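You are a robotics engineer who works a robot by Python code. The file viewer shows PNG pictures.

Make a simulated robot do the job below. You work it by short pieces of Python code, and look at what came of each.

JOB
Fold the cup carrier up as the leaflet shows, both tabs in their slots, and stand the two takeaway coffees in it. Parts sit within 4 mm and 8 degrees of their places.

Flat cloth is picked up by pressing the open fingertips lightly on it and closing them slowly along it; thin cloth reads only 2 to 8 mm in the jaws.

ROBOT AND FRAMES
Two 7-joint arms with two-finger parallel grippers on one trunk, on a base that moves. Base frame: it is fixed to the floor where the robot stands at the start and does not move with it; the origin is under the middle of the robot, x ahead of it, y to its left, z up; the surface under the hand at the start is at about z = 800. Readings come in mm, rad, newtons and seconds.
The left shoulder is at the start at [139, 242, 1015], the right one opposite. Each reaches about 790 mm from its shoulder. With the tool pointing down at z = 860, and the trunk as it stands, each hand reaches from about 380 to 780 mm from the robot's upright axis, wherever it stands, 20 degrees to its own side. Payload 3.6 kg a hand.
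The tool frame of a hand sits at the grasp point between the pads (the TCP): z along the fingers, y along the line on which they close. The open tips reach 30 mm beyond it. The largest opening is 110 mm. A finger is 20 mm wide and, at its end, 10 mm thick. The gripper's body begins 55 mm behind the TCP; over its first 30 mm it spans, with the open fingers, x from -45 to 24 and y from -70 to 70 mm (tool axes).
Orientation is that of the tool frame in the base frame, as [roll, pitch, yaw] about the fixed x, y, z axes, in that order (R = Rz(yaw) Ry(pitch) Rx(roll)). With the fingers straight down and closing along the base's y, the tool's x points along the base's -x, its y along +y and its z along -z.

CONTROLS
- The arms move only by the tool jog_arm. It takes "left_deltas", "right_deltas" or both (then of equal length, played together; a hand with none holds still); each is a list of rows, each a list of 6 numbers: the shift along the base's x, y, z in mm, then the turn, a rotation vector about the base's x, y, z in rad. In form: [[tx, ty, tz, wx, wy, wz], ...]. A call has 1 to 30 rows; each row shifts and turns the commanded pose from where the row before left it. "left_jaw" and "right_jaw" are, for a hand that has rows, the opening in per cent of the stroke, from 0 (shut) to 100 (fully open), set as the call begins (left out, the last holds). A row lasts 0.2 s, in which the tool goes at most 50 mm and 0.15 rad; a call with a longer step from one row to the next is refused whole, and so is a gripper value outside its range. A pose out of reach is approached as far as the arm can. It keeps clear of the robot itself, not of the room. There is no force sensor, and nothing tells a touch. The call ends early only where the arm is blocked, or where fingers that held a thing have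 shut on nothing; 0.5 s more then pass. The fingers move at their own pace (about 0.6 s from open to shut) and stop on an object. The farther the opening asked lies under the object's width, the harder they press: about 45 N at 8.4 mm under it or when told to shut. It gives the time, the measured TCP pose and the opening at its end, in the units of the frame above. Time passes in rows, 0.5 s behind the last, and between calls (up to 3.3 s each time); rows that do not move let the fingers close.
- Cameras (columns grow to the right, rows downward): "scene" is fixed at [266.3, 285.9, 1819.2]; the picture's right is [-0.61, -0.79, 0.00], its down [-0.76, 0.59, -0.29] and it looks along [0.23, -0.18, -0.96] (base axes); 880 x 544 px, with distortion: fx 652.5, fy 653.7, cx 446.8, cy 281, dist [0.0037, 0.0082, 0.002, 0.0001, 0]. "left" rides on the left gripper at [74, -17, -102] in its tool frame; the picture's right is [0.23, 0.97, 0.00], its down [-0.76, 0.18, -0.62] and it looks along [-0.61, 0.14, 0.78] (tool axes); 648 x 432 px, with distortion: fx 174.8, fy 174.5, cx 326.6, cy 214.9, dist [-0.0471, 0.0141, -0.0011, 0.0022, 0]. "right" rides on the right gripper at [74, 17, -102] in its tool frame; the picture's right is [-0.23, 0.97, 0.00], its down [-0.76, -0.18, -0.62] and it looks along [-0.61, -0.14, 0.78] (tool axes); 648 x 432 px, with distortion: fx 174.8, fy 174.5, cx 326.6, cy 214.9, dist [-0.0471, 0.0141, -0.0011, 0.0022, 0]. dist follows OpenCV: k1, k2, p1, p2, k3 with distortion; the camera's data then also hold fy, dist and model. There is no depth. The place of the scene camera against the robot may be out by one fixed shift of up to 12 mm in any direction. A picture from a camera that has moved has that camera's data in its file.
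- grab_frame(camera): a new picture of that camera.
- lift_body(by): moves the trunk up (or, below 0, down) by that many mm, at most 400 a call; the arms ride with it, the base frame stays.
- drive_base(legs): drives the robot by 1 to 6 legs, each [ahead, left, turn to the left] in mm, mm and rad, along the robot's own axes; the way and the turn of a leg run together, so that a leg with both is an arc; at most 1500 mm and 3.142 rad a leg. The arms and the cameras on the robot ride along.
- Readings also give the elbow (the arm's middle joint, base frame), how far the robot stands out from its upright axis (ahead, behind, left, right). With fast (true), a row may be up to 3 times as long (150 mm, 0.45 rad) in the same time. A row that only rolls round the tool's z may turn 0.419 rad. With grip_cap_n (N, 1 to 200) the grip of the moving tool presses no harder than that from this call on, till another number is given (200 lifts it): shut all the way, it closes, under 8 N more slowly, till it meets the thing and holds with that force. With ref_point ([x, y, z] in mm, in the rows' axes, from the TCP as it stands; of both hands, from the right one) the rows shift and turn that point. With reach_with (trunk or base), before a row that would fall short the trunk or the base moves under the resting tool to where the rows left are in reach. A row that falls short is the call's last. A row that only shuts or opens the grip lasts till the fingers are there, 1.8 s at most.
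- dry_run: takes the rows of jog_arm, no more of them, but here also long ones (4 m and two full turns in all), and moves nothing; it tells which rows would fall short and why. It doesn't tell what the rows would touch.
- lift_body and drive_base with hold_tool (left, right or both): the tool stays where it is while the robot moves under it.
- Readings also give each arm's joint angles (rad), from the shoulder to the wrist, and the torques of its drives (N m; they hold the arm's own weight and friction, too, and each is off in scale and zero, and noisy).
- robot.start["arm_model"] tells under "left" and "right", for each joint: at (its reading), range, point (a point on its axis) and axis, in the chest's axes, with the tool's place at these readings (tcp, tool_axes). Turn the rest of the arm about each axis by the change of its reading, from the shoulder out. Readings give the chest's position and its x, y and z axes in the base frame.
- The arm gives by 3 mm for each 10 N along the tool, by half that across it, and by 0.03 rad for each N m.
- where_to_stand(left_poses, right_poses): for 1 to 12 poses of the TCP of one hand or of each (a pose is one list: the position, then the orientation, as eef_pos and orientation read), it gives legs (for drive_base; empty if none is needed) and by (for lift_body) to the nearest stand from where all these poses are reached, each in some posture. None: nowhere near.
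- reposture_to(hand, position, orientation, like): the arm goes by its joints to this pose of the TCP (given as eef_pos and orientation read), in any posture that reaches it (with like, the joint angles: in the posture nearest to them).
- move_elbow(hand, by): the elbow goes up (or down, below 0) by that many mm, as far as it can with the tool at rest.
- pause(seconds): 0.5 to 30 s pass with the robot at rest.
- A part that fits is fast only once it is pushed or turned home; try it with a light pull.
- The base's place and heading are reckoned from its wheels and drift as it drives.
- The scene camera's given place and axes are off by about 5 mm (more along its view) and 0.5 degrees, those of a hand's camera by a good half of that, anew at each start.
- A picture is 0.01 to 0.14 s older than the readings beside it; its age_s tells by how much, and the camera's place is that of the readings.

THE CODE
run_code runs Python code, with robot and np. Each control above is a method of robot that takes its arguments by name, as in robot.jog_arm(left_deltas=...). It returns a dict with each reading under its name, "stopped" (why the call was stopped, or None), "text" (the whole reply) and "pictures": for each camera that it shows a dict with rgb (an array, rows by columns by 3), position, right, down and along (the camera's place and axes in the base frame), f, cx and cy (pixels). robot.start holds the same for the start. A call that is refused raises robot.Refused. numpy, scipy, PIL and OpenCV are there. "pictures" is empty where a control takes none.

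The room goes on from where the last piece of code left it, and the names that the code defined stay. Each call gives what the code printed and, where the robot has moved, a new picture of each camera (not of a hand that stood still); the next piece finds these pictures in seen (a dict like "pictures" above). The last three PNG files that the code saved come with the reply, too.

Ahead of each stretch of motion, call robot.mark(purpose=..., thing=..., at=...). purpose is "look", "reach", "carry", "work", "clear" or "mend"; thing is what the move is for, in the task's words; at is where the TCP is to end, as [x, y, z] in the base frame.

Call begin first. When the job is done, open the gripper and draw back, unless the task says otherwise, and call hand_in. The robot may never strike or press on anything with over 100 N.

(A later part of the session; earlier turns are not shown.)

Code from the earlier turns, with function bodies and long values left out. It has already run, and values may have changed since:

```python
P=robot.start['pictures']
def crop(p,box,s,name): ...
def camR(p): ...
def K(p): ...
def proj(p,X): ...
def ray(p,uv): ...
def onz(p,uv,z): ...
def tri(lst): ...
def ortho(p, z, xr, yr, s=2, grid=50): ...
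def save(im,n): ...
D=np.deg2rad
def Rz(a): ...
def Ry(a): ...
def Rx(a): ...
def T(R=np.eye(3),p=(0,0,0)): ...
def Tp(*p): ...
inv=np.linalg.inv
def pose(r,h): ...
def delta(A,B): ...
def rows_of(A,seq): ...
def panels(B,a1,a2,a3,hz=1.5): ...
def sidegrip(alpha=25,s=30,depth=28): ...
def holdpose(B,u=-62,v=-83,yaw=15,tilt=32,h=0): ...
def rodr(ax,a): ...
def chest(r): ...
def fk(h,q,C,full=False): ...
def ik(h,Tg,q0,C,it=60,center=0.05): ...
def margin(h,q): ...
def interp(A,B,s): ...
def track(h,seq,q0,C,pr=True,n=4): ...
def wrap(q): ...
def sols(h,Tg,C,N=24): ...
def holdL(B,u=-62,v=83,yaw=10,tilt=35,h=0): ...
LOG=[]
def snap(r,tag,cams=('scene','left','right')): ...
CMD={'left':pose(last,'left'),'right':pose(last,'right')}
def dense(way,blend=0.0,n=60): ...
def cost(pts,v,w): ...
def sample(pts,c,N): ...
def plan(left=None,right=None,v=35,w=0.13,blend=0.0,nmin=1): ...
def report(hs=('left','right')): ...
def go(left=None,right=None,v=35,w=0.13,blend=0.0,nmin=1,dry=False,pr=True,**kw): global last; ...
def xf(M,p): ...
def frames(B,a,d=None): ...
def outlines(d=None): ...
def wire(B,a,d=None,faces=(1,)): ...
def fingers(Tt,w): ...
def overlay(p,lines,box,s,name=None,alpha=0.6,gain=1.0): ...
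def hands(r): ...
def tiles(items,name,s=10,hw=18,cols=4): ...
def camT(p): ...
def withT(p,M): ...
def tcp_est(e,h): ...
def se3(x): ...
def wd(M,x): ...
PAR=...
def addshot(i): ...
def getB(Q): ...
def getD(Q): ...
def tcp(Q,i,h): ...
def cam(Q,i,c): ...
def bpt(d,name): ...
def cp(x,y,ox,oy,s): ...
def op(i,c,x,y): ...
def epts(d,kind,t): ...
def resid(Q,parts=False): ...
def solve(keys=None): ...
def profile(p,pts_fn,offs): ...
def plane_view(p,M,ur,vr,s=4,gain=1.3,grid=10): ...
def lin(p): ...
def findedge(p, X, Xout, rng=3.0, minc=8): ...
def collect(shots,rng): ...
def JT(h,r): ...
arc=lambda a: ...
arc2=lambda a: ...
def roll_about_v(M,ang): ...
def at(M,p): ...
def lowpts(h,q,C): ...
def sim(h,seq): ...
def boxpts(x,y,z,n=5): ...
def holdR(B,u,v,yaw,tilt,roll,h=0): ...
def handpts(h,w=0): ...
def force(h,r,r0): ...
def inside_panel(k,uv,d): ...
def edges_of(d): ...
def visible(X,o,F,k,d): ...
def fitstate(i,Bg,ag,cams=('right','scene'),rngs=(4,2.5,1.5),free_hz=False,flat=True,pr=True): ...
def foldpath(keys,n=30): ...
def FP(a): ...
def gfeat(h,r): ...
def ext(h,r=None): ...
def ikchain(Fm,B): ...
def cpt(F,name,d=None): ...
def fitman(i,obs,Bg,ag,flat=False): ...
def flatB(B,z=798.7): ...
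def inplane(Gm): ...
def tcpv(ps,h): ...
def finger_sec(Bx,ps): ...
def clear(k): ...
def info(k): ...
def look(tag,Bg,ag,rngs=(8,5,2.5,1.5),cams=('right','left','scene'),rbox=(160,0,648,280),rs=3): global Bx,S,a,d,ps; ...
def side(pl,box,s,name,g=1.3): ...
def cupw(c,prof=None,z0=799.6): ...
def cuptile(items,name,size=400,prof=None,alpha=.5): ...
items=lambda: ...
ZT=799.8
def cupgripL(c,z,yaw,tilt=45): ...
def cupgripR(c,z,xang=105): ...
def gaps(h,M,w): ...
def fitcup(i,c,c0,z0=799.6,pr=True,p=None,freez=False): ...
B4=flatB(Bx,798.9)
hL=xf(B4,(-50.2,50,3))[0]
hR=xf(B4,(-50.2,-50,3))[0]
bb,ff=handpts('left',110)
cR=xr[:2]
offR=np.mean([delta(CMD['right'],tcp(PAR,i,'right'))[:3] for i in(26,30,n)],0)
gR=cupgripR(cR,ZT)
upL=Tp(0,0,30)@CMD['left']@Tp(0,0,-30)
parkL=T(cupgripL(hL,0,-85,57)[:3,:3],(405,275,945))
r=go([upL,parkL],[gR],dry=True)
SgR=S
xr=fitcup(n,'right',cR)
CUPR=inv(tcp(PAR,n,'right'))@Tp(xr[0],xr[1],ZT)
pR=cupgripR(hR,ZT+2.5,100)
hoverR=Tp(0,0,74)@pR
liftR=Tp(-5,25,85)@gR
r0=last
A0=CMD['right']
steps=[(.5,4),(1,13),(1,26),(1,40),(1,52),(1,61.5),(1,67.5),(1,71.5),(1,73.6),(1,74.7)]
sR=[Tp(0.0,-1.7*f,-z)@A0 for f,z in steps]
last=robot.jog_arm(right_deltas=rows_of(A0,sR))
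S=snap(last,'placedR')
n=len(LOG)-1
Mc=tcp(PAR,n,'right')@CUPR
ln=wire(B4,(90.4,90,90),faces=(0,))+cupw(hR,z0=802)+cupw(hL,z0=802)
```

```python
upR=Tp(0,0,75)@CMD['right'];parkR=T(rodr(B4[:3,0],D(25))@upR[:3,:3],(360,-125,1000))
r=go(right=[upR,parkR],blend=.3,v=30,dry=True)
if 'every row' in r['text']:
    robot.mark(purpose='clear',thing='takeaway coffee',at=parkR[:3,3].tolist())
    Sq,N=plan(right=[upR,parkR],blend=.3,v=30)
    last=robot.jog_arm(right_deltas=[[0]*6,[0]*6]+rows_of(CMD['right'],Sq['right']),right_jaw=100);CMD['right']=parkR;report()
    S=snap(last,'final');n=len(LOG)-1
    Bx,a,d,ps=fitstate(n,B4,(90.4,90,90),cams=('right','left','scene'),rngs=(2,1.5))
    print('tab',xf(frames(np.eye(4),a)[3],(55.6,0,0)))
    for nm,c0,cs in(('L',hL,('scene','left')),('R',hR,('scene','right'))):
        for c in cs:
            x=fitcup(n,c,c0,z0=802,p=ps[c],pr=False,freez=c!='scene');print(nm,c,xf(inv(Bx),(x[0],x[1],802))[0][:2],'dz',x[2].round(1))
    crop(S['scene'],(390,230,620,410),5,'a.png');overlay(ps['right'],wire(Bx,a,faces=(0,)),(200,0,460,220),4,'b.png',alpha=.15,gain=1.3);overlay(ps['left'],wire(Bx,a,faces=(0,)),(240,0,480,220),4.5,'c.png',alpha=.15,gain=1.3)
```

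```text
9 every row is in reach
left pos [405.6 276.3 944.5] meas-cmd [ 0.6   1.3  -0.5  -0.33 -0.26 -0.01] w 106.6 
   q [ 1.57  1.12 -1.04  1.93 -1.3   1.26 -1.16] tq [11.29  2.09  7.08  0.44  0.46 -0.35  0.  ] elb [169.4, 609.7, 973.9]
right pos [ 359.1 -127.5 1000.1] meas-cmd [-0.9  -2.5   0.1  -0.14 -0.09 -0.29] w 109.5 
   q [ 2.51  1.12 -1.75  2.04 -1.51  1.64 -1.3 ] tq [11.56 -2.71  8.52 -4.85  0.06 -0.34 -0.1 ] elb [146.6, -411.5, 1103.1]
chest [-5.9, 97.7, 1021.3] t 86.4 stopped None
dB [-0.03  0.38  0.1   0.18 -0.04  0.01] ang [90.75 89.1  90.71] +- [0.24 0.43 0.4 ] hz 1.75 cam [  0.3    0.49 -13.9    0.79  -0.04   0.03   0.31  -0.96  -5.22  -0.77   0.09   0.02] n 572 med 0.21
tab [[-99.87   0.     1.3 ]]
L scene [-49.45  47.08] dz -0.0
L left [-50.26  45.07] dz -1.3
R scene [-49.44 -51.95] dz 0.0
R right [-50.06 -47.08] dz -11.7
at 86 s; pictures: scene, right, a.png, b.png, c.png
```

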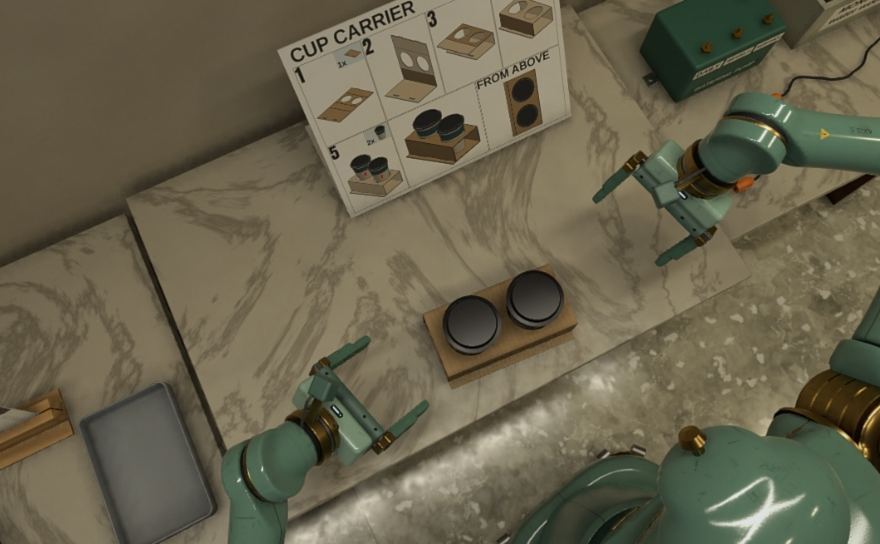

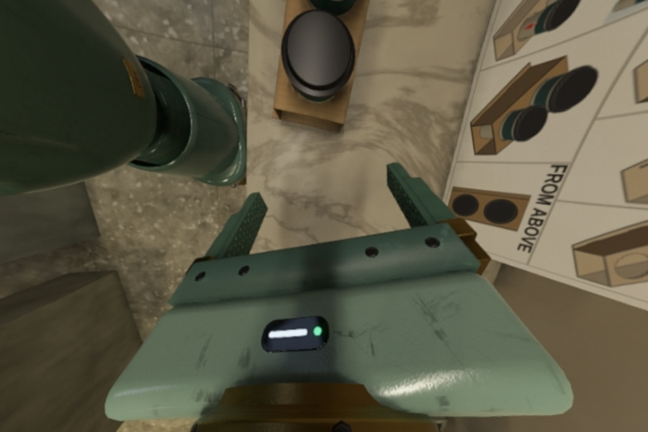

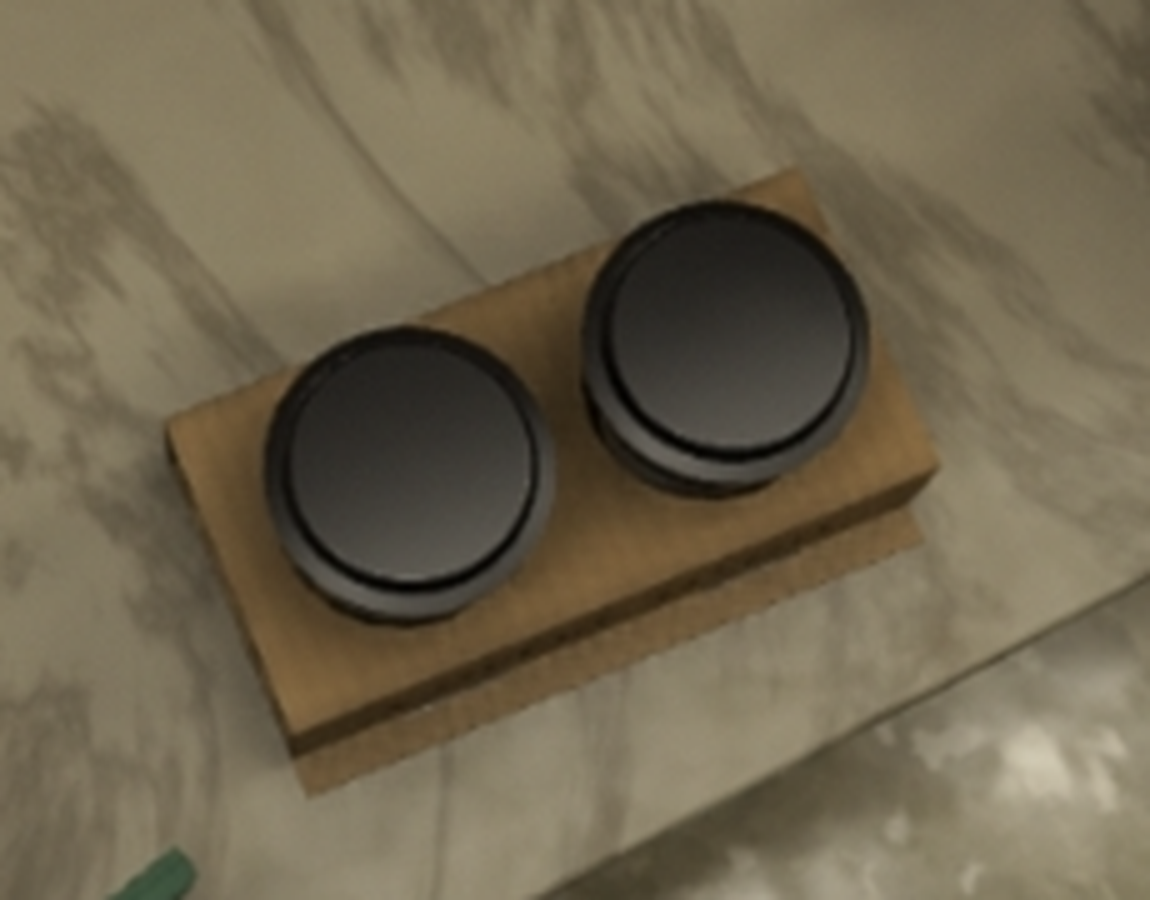

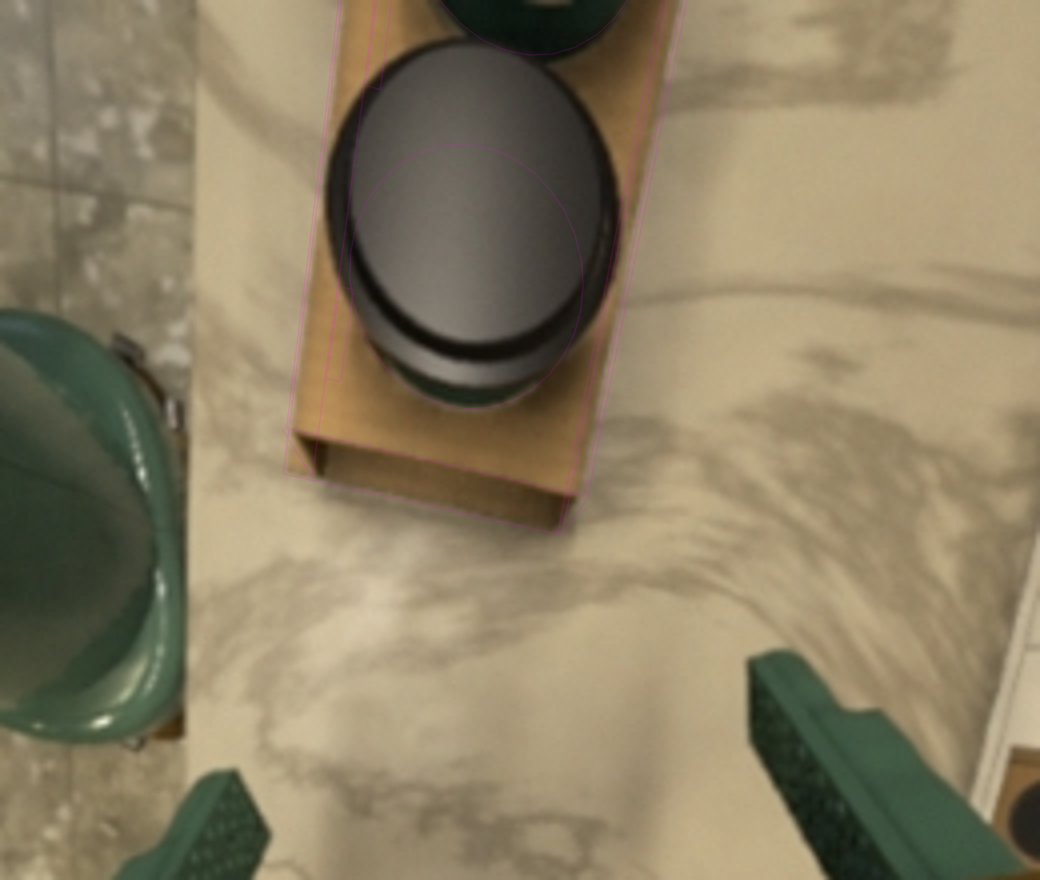

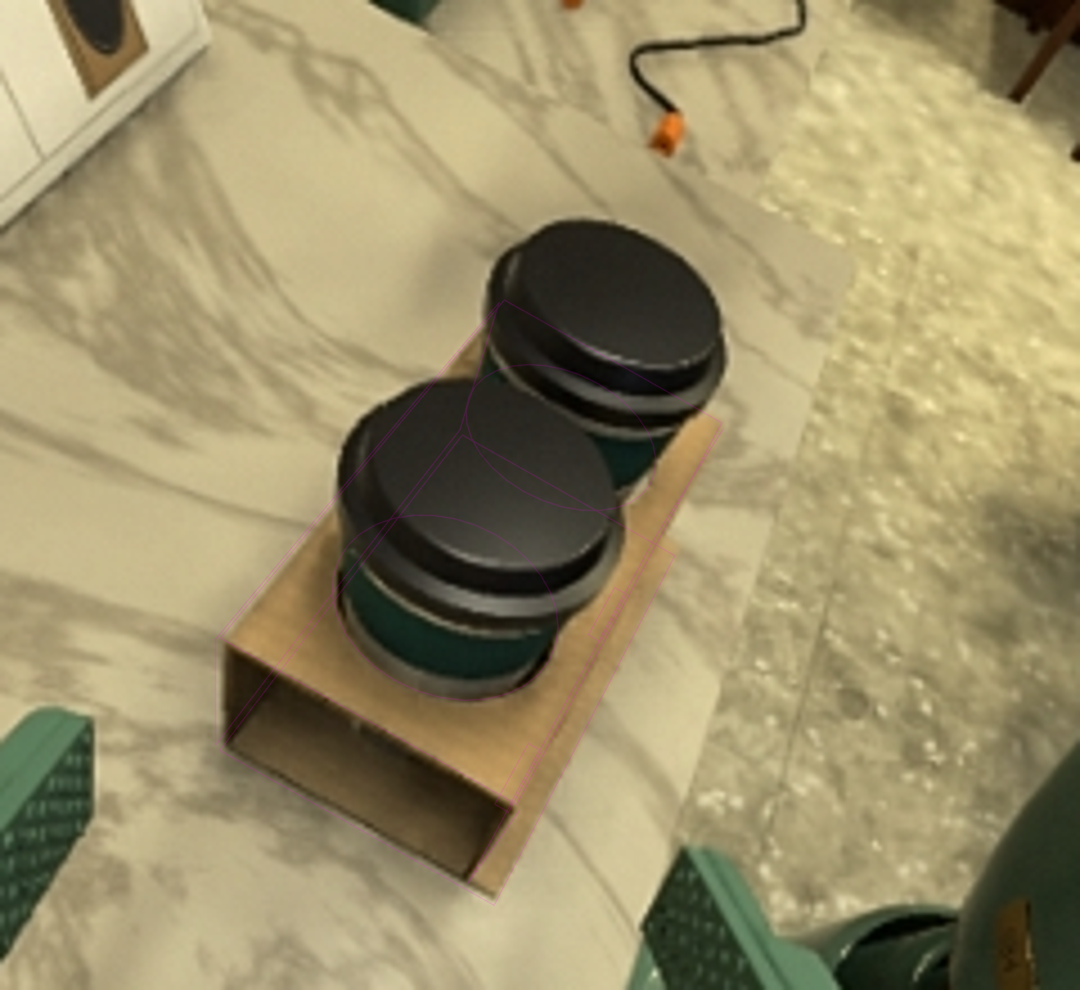

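```python
_eo=edges_of;_vis=visible
def edges_of(d): return _eo(d)[:-2]
def visible(X,o,F,k,d):
    v=_vis(X,o,F,k,d)
    for c in(hL,hR):
        for z in(865,880,892,902):
            s=(z-X[:,2])/(o[2]-X[:,2]);v&=np.linalg.norm((X+(o-X)*s[:,None])[:,:2]-c[:2],axis=1)>48
    return v
Bx,a,d,ps=fitstate(n,B4,(90.4,90,90),cams=('right','left','scene'),rngs=(2,1.5))
print('tab',xf(frames(np.eye(4),a)[3],(55.6,0,0)))
def lid(i,c0,cs,z0,pp):
    L=[]
    for c in cs:
        x=fitcup(i,c,c0,z0=z0,p=pp[c],pr=False);L.append((pp[c],proj(pp[c],(x[0],x[1],z0+95))[0]))
    return tri(L)
ref=lid(33,(435.5,-195),('scene','right','left'),799.6,{c:cam(PAR,32,c) for c in('scene','right','left')});print('cup on table',ref)
for nm,c0,cs in(('L',hL,('scene','left')),('R',hR,('scene','right','left'))):
    X,e=lid(n,c0,cs,802.5,ps);print(nm,xf(inv(Bx),X)[0],'height over cup on table',(X[2]-ref[0][2]).round(1),e)
save(np.vstack([P['scene']['rgb'],S['scene']['rgb']]),'a.png')
```

```text
dB [-0.1   0.25  0.08  0.15 -0.01 -0.06] ang [89.81 90.17 89.7 ] +- [0.63 0.64 0.67] hz 1.75 cam [  0.38   0.39 -12.7    0.74  -0.04   0.01  -0.04  -0.05  -4.65  -0.87   0.02   0.05] n 429 med 0.18
tab [[-99.83   0.     1.08]]
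cup on table (array([ 435.74, -194.7 ,  894.33]), [0.79, 0.95, 0.21])
L [-50.27  47.55  98.79] height over cup on table 3.6 [0.63, 0.63]
R [-49.98 -48.95 103.14] height over cup on table 7.7 [1.42, 1.53, 1.09]
at 86 s; pictures: a.png
```

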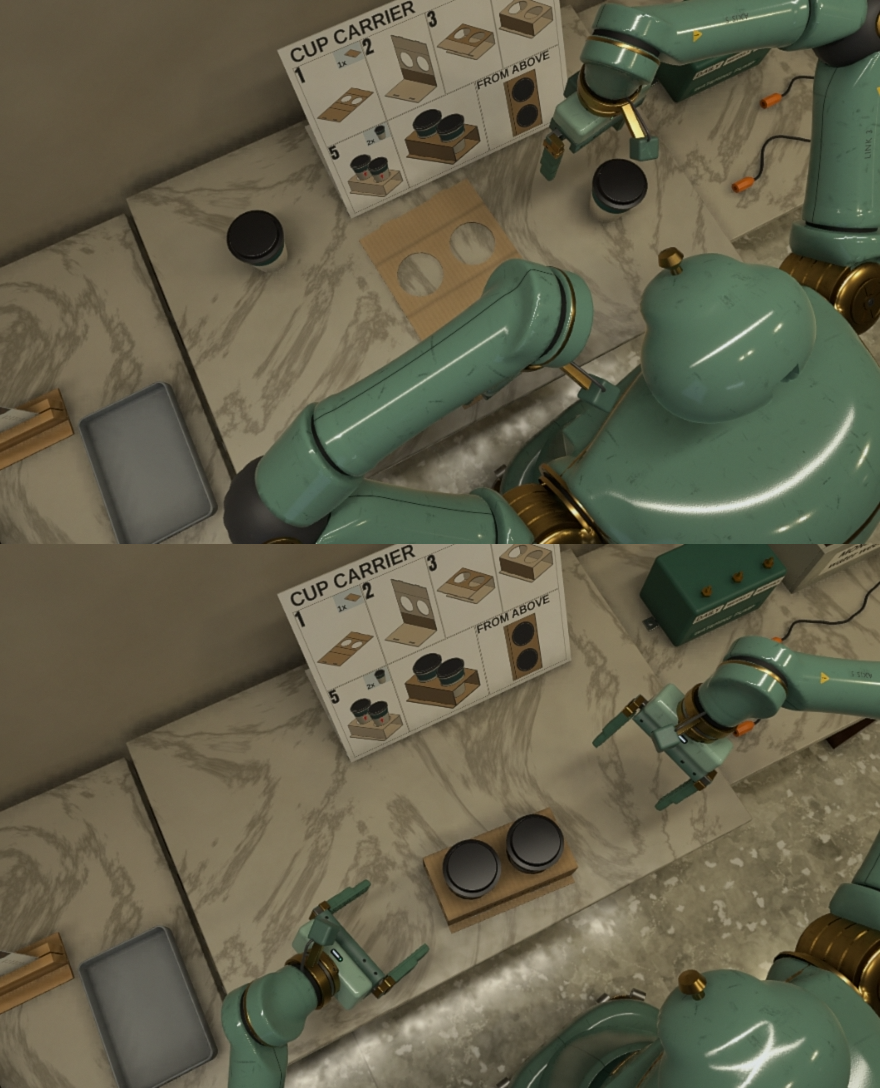

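```python
S=snap(last,'final2');n=len(LOG)-1
pn={c:cam(PAR,n,c) for c in('scene','right','left')}
for nm,c0,cs in(('L',hL,('scene','left')),('R',hR,('scene','right','left'))):
    X,e=lid(n,c0,cs,802.5,pn);print(nm,xf(inv(B4),X)[0],'height over cup on table',(X[2]-ref[0][2]).round(1),e)
ln=wire(B4,(90.4,90,90),faces=(0,))+cupw(hR,z0=802.3)+cupw(hL,z0=802.3)
overlay(pn['right'],ln,(250,0,400,150),7,'b.png',alpha=.4,gain=1.3);overlay(pn['left'],ln,(270,30,420,210),6,'c.png',alpha=.4,gain=1.3);
```

```text
L [-50.31  47.45  98.49] height over cup on table 3.1 [0.72, 0.72]
R [-50.02 -51.24  99.51] height over cup on table 4.1 [0.26, 0.65, 0.9]
at 86 s; pictures: b.png, c.png
```

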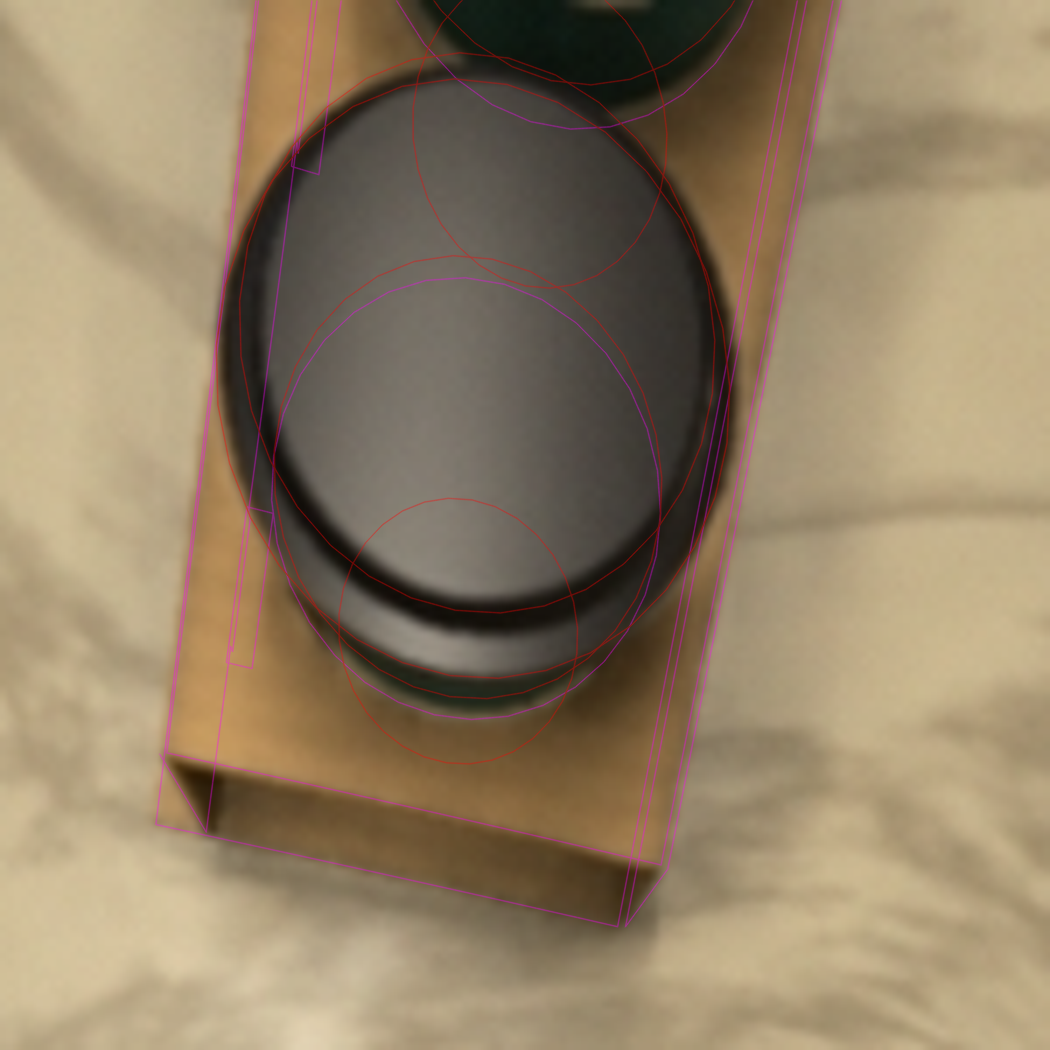

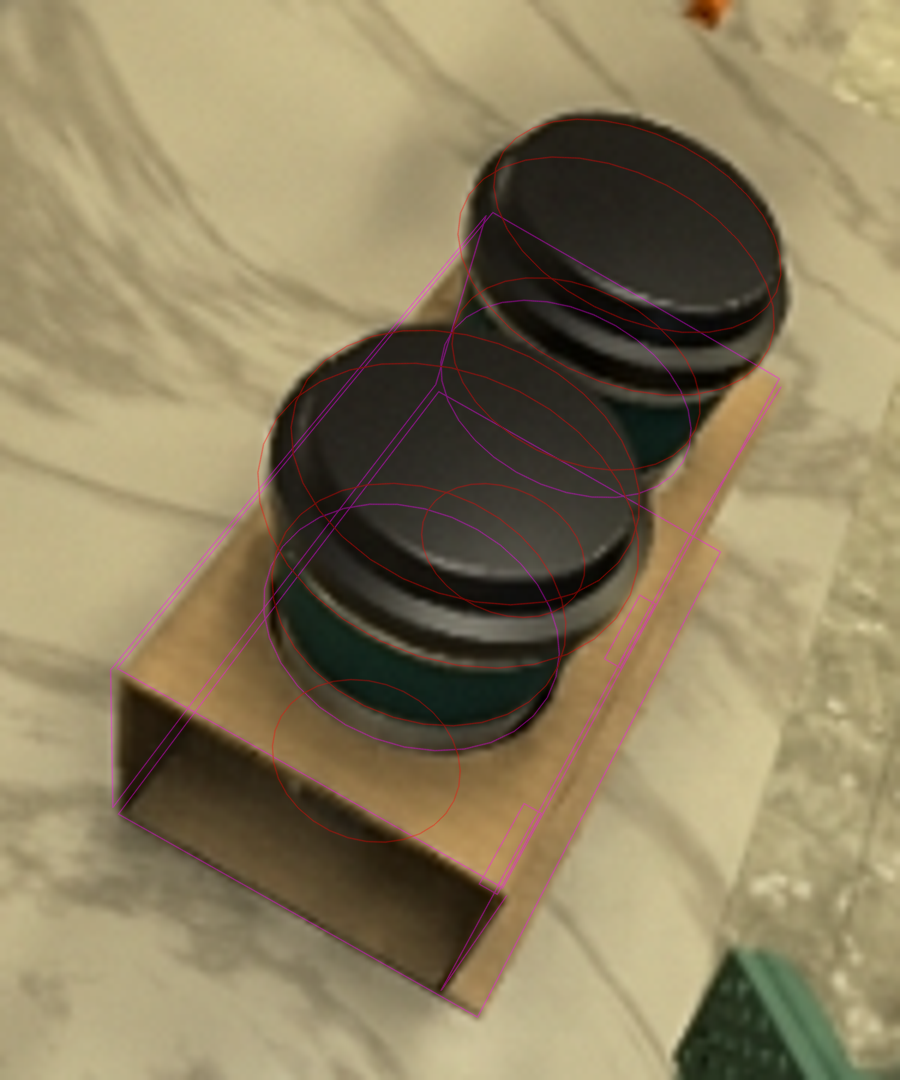

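Request:
hand_in()

```text
Handed in.
```

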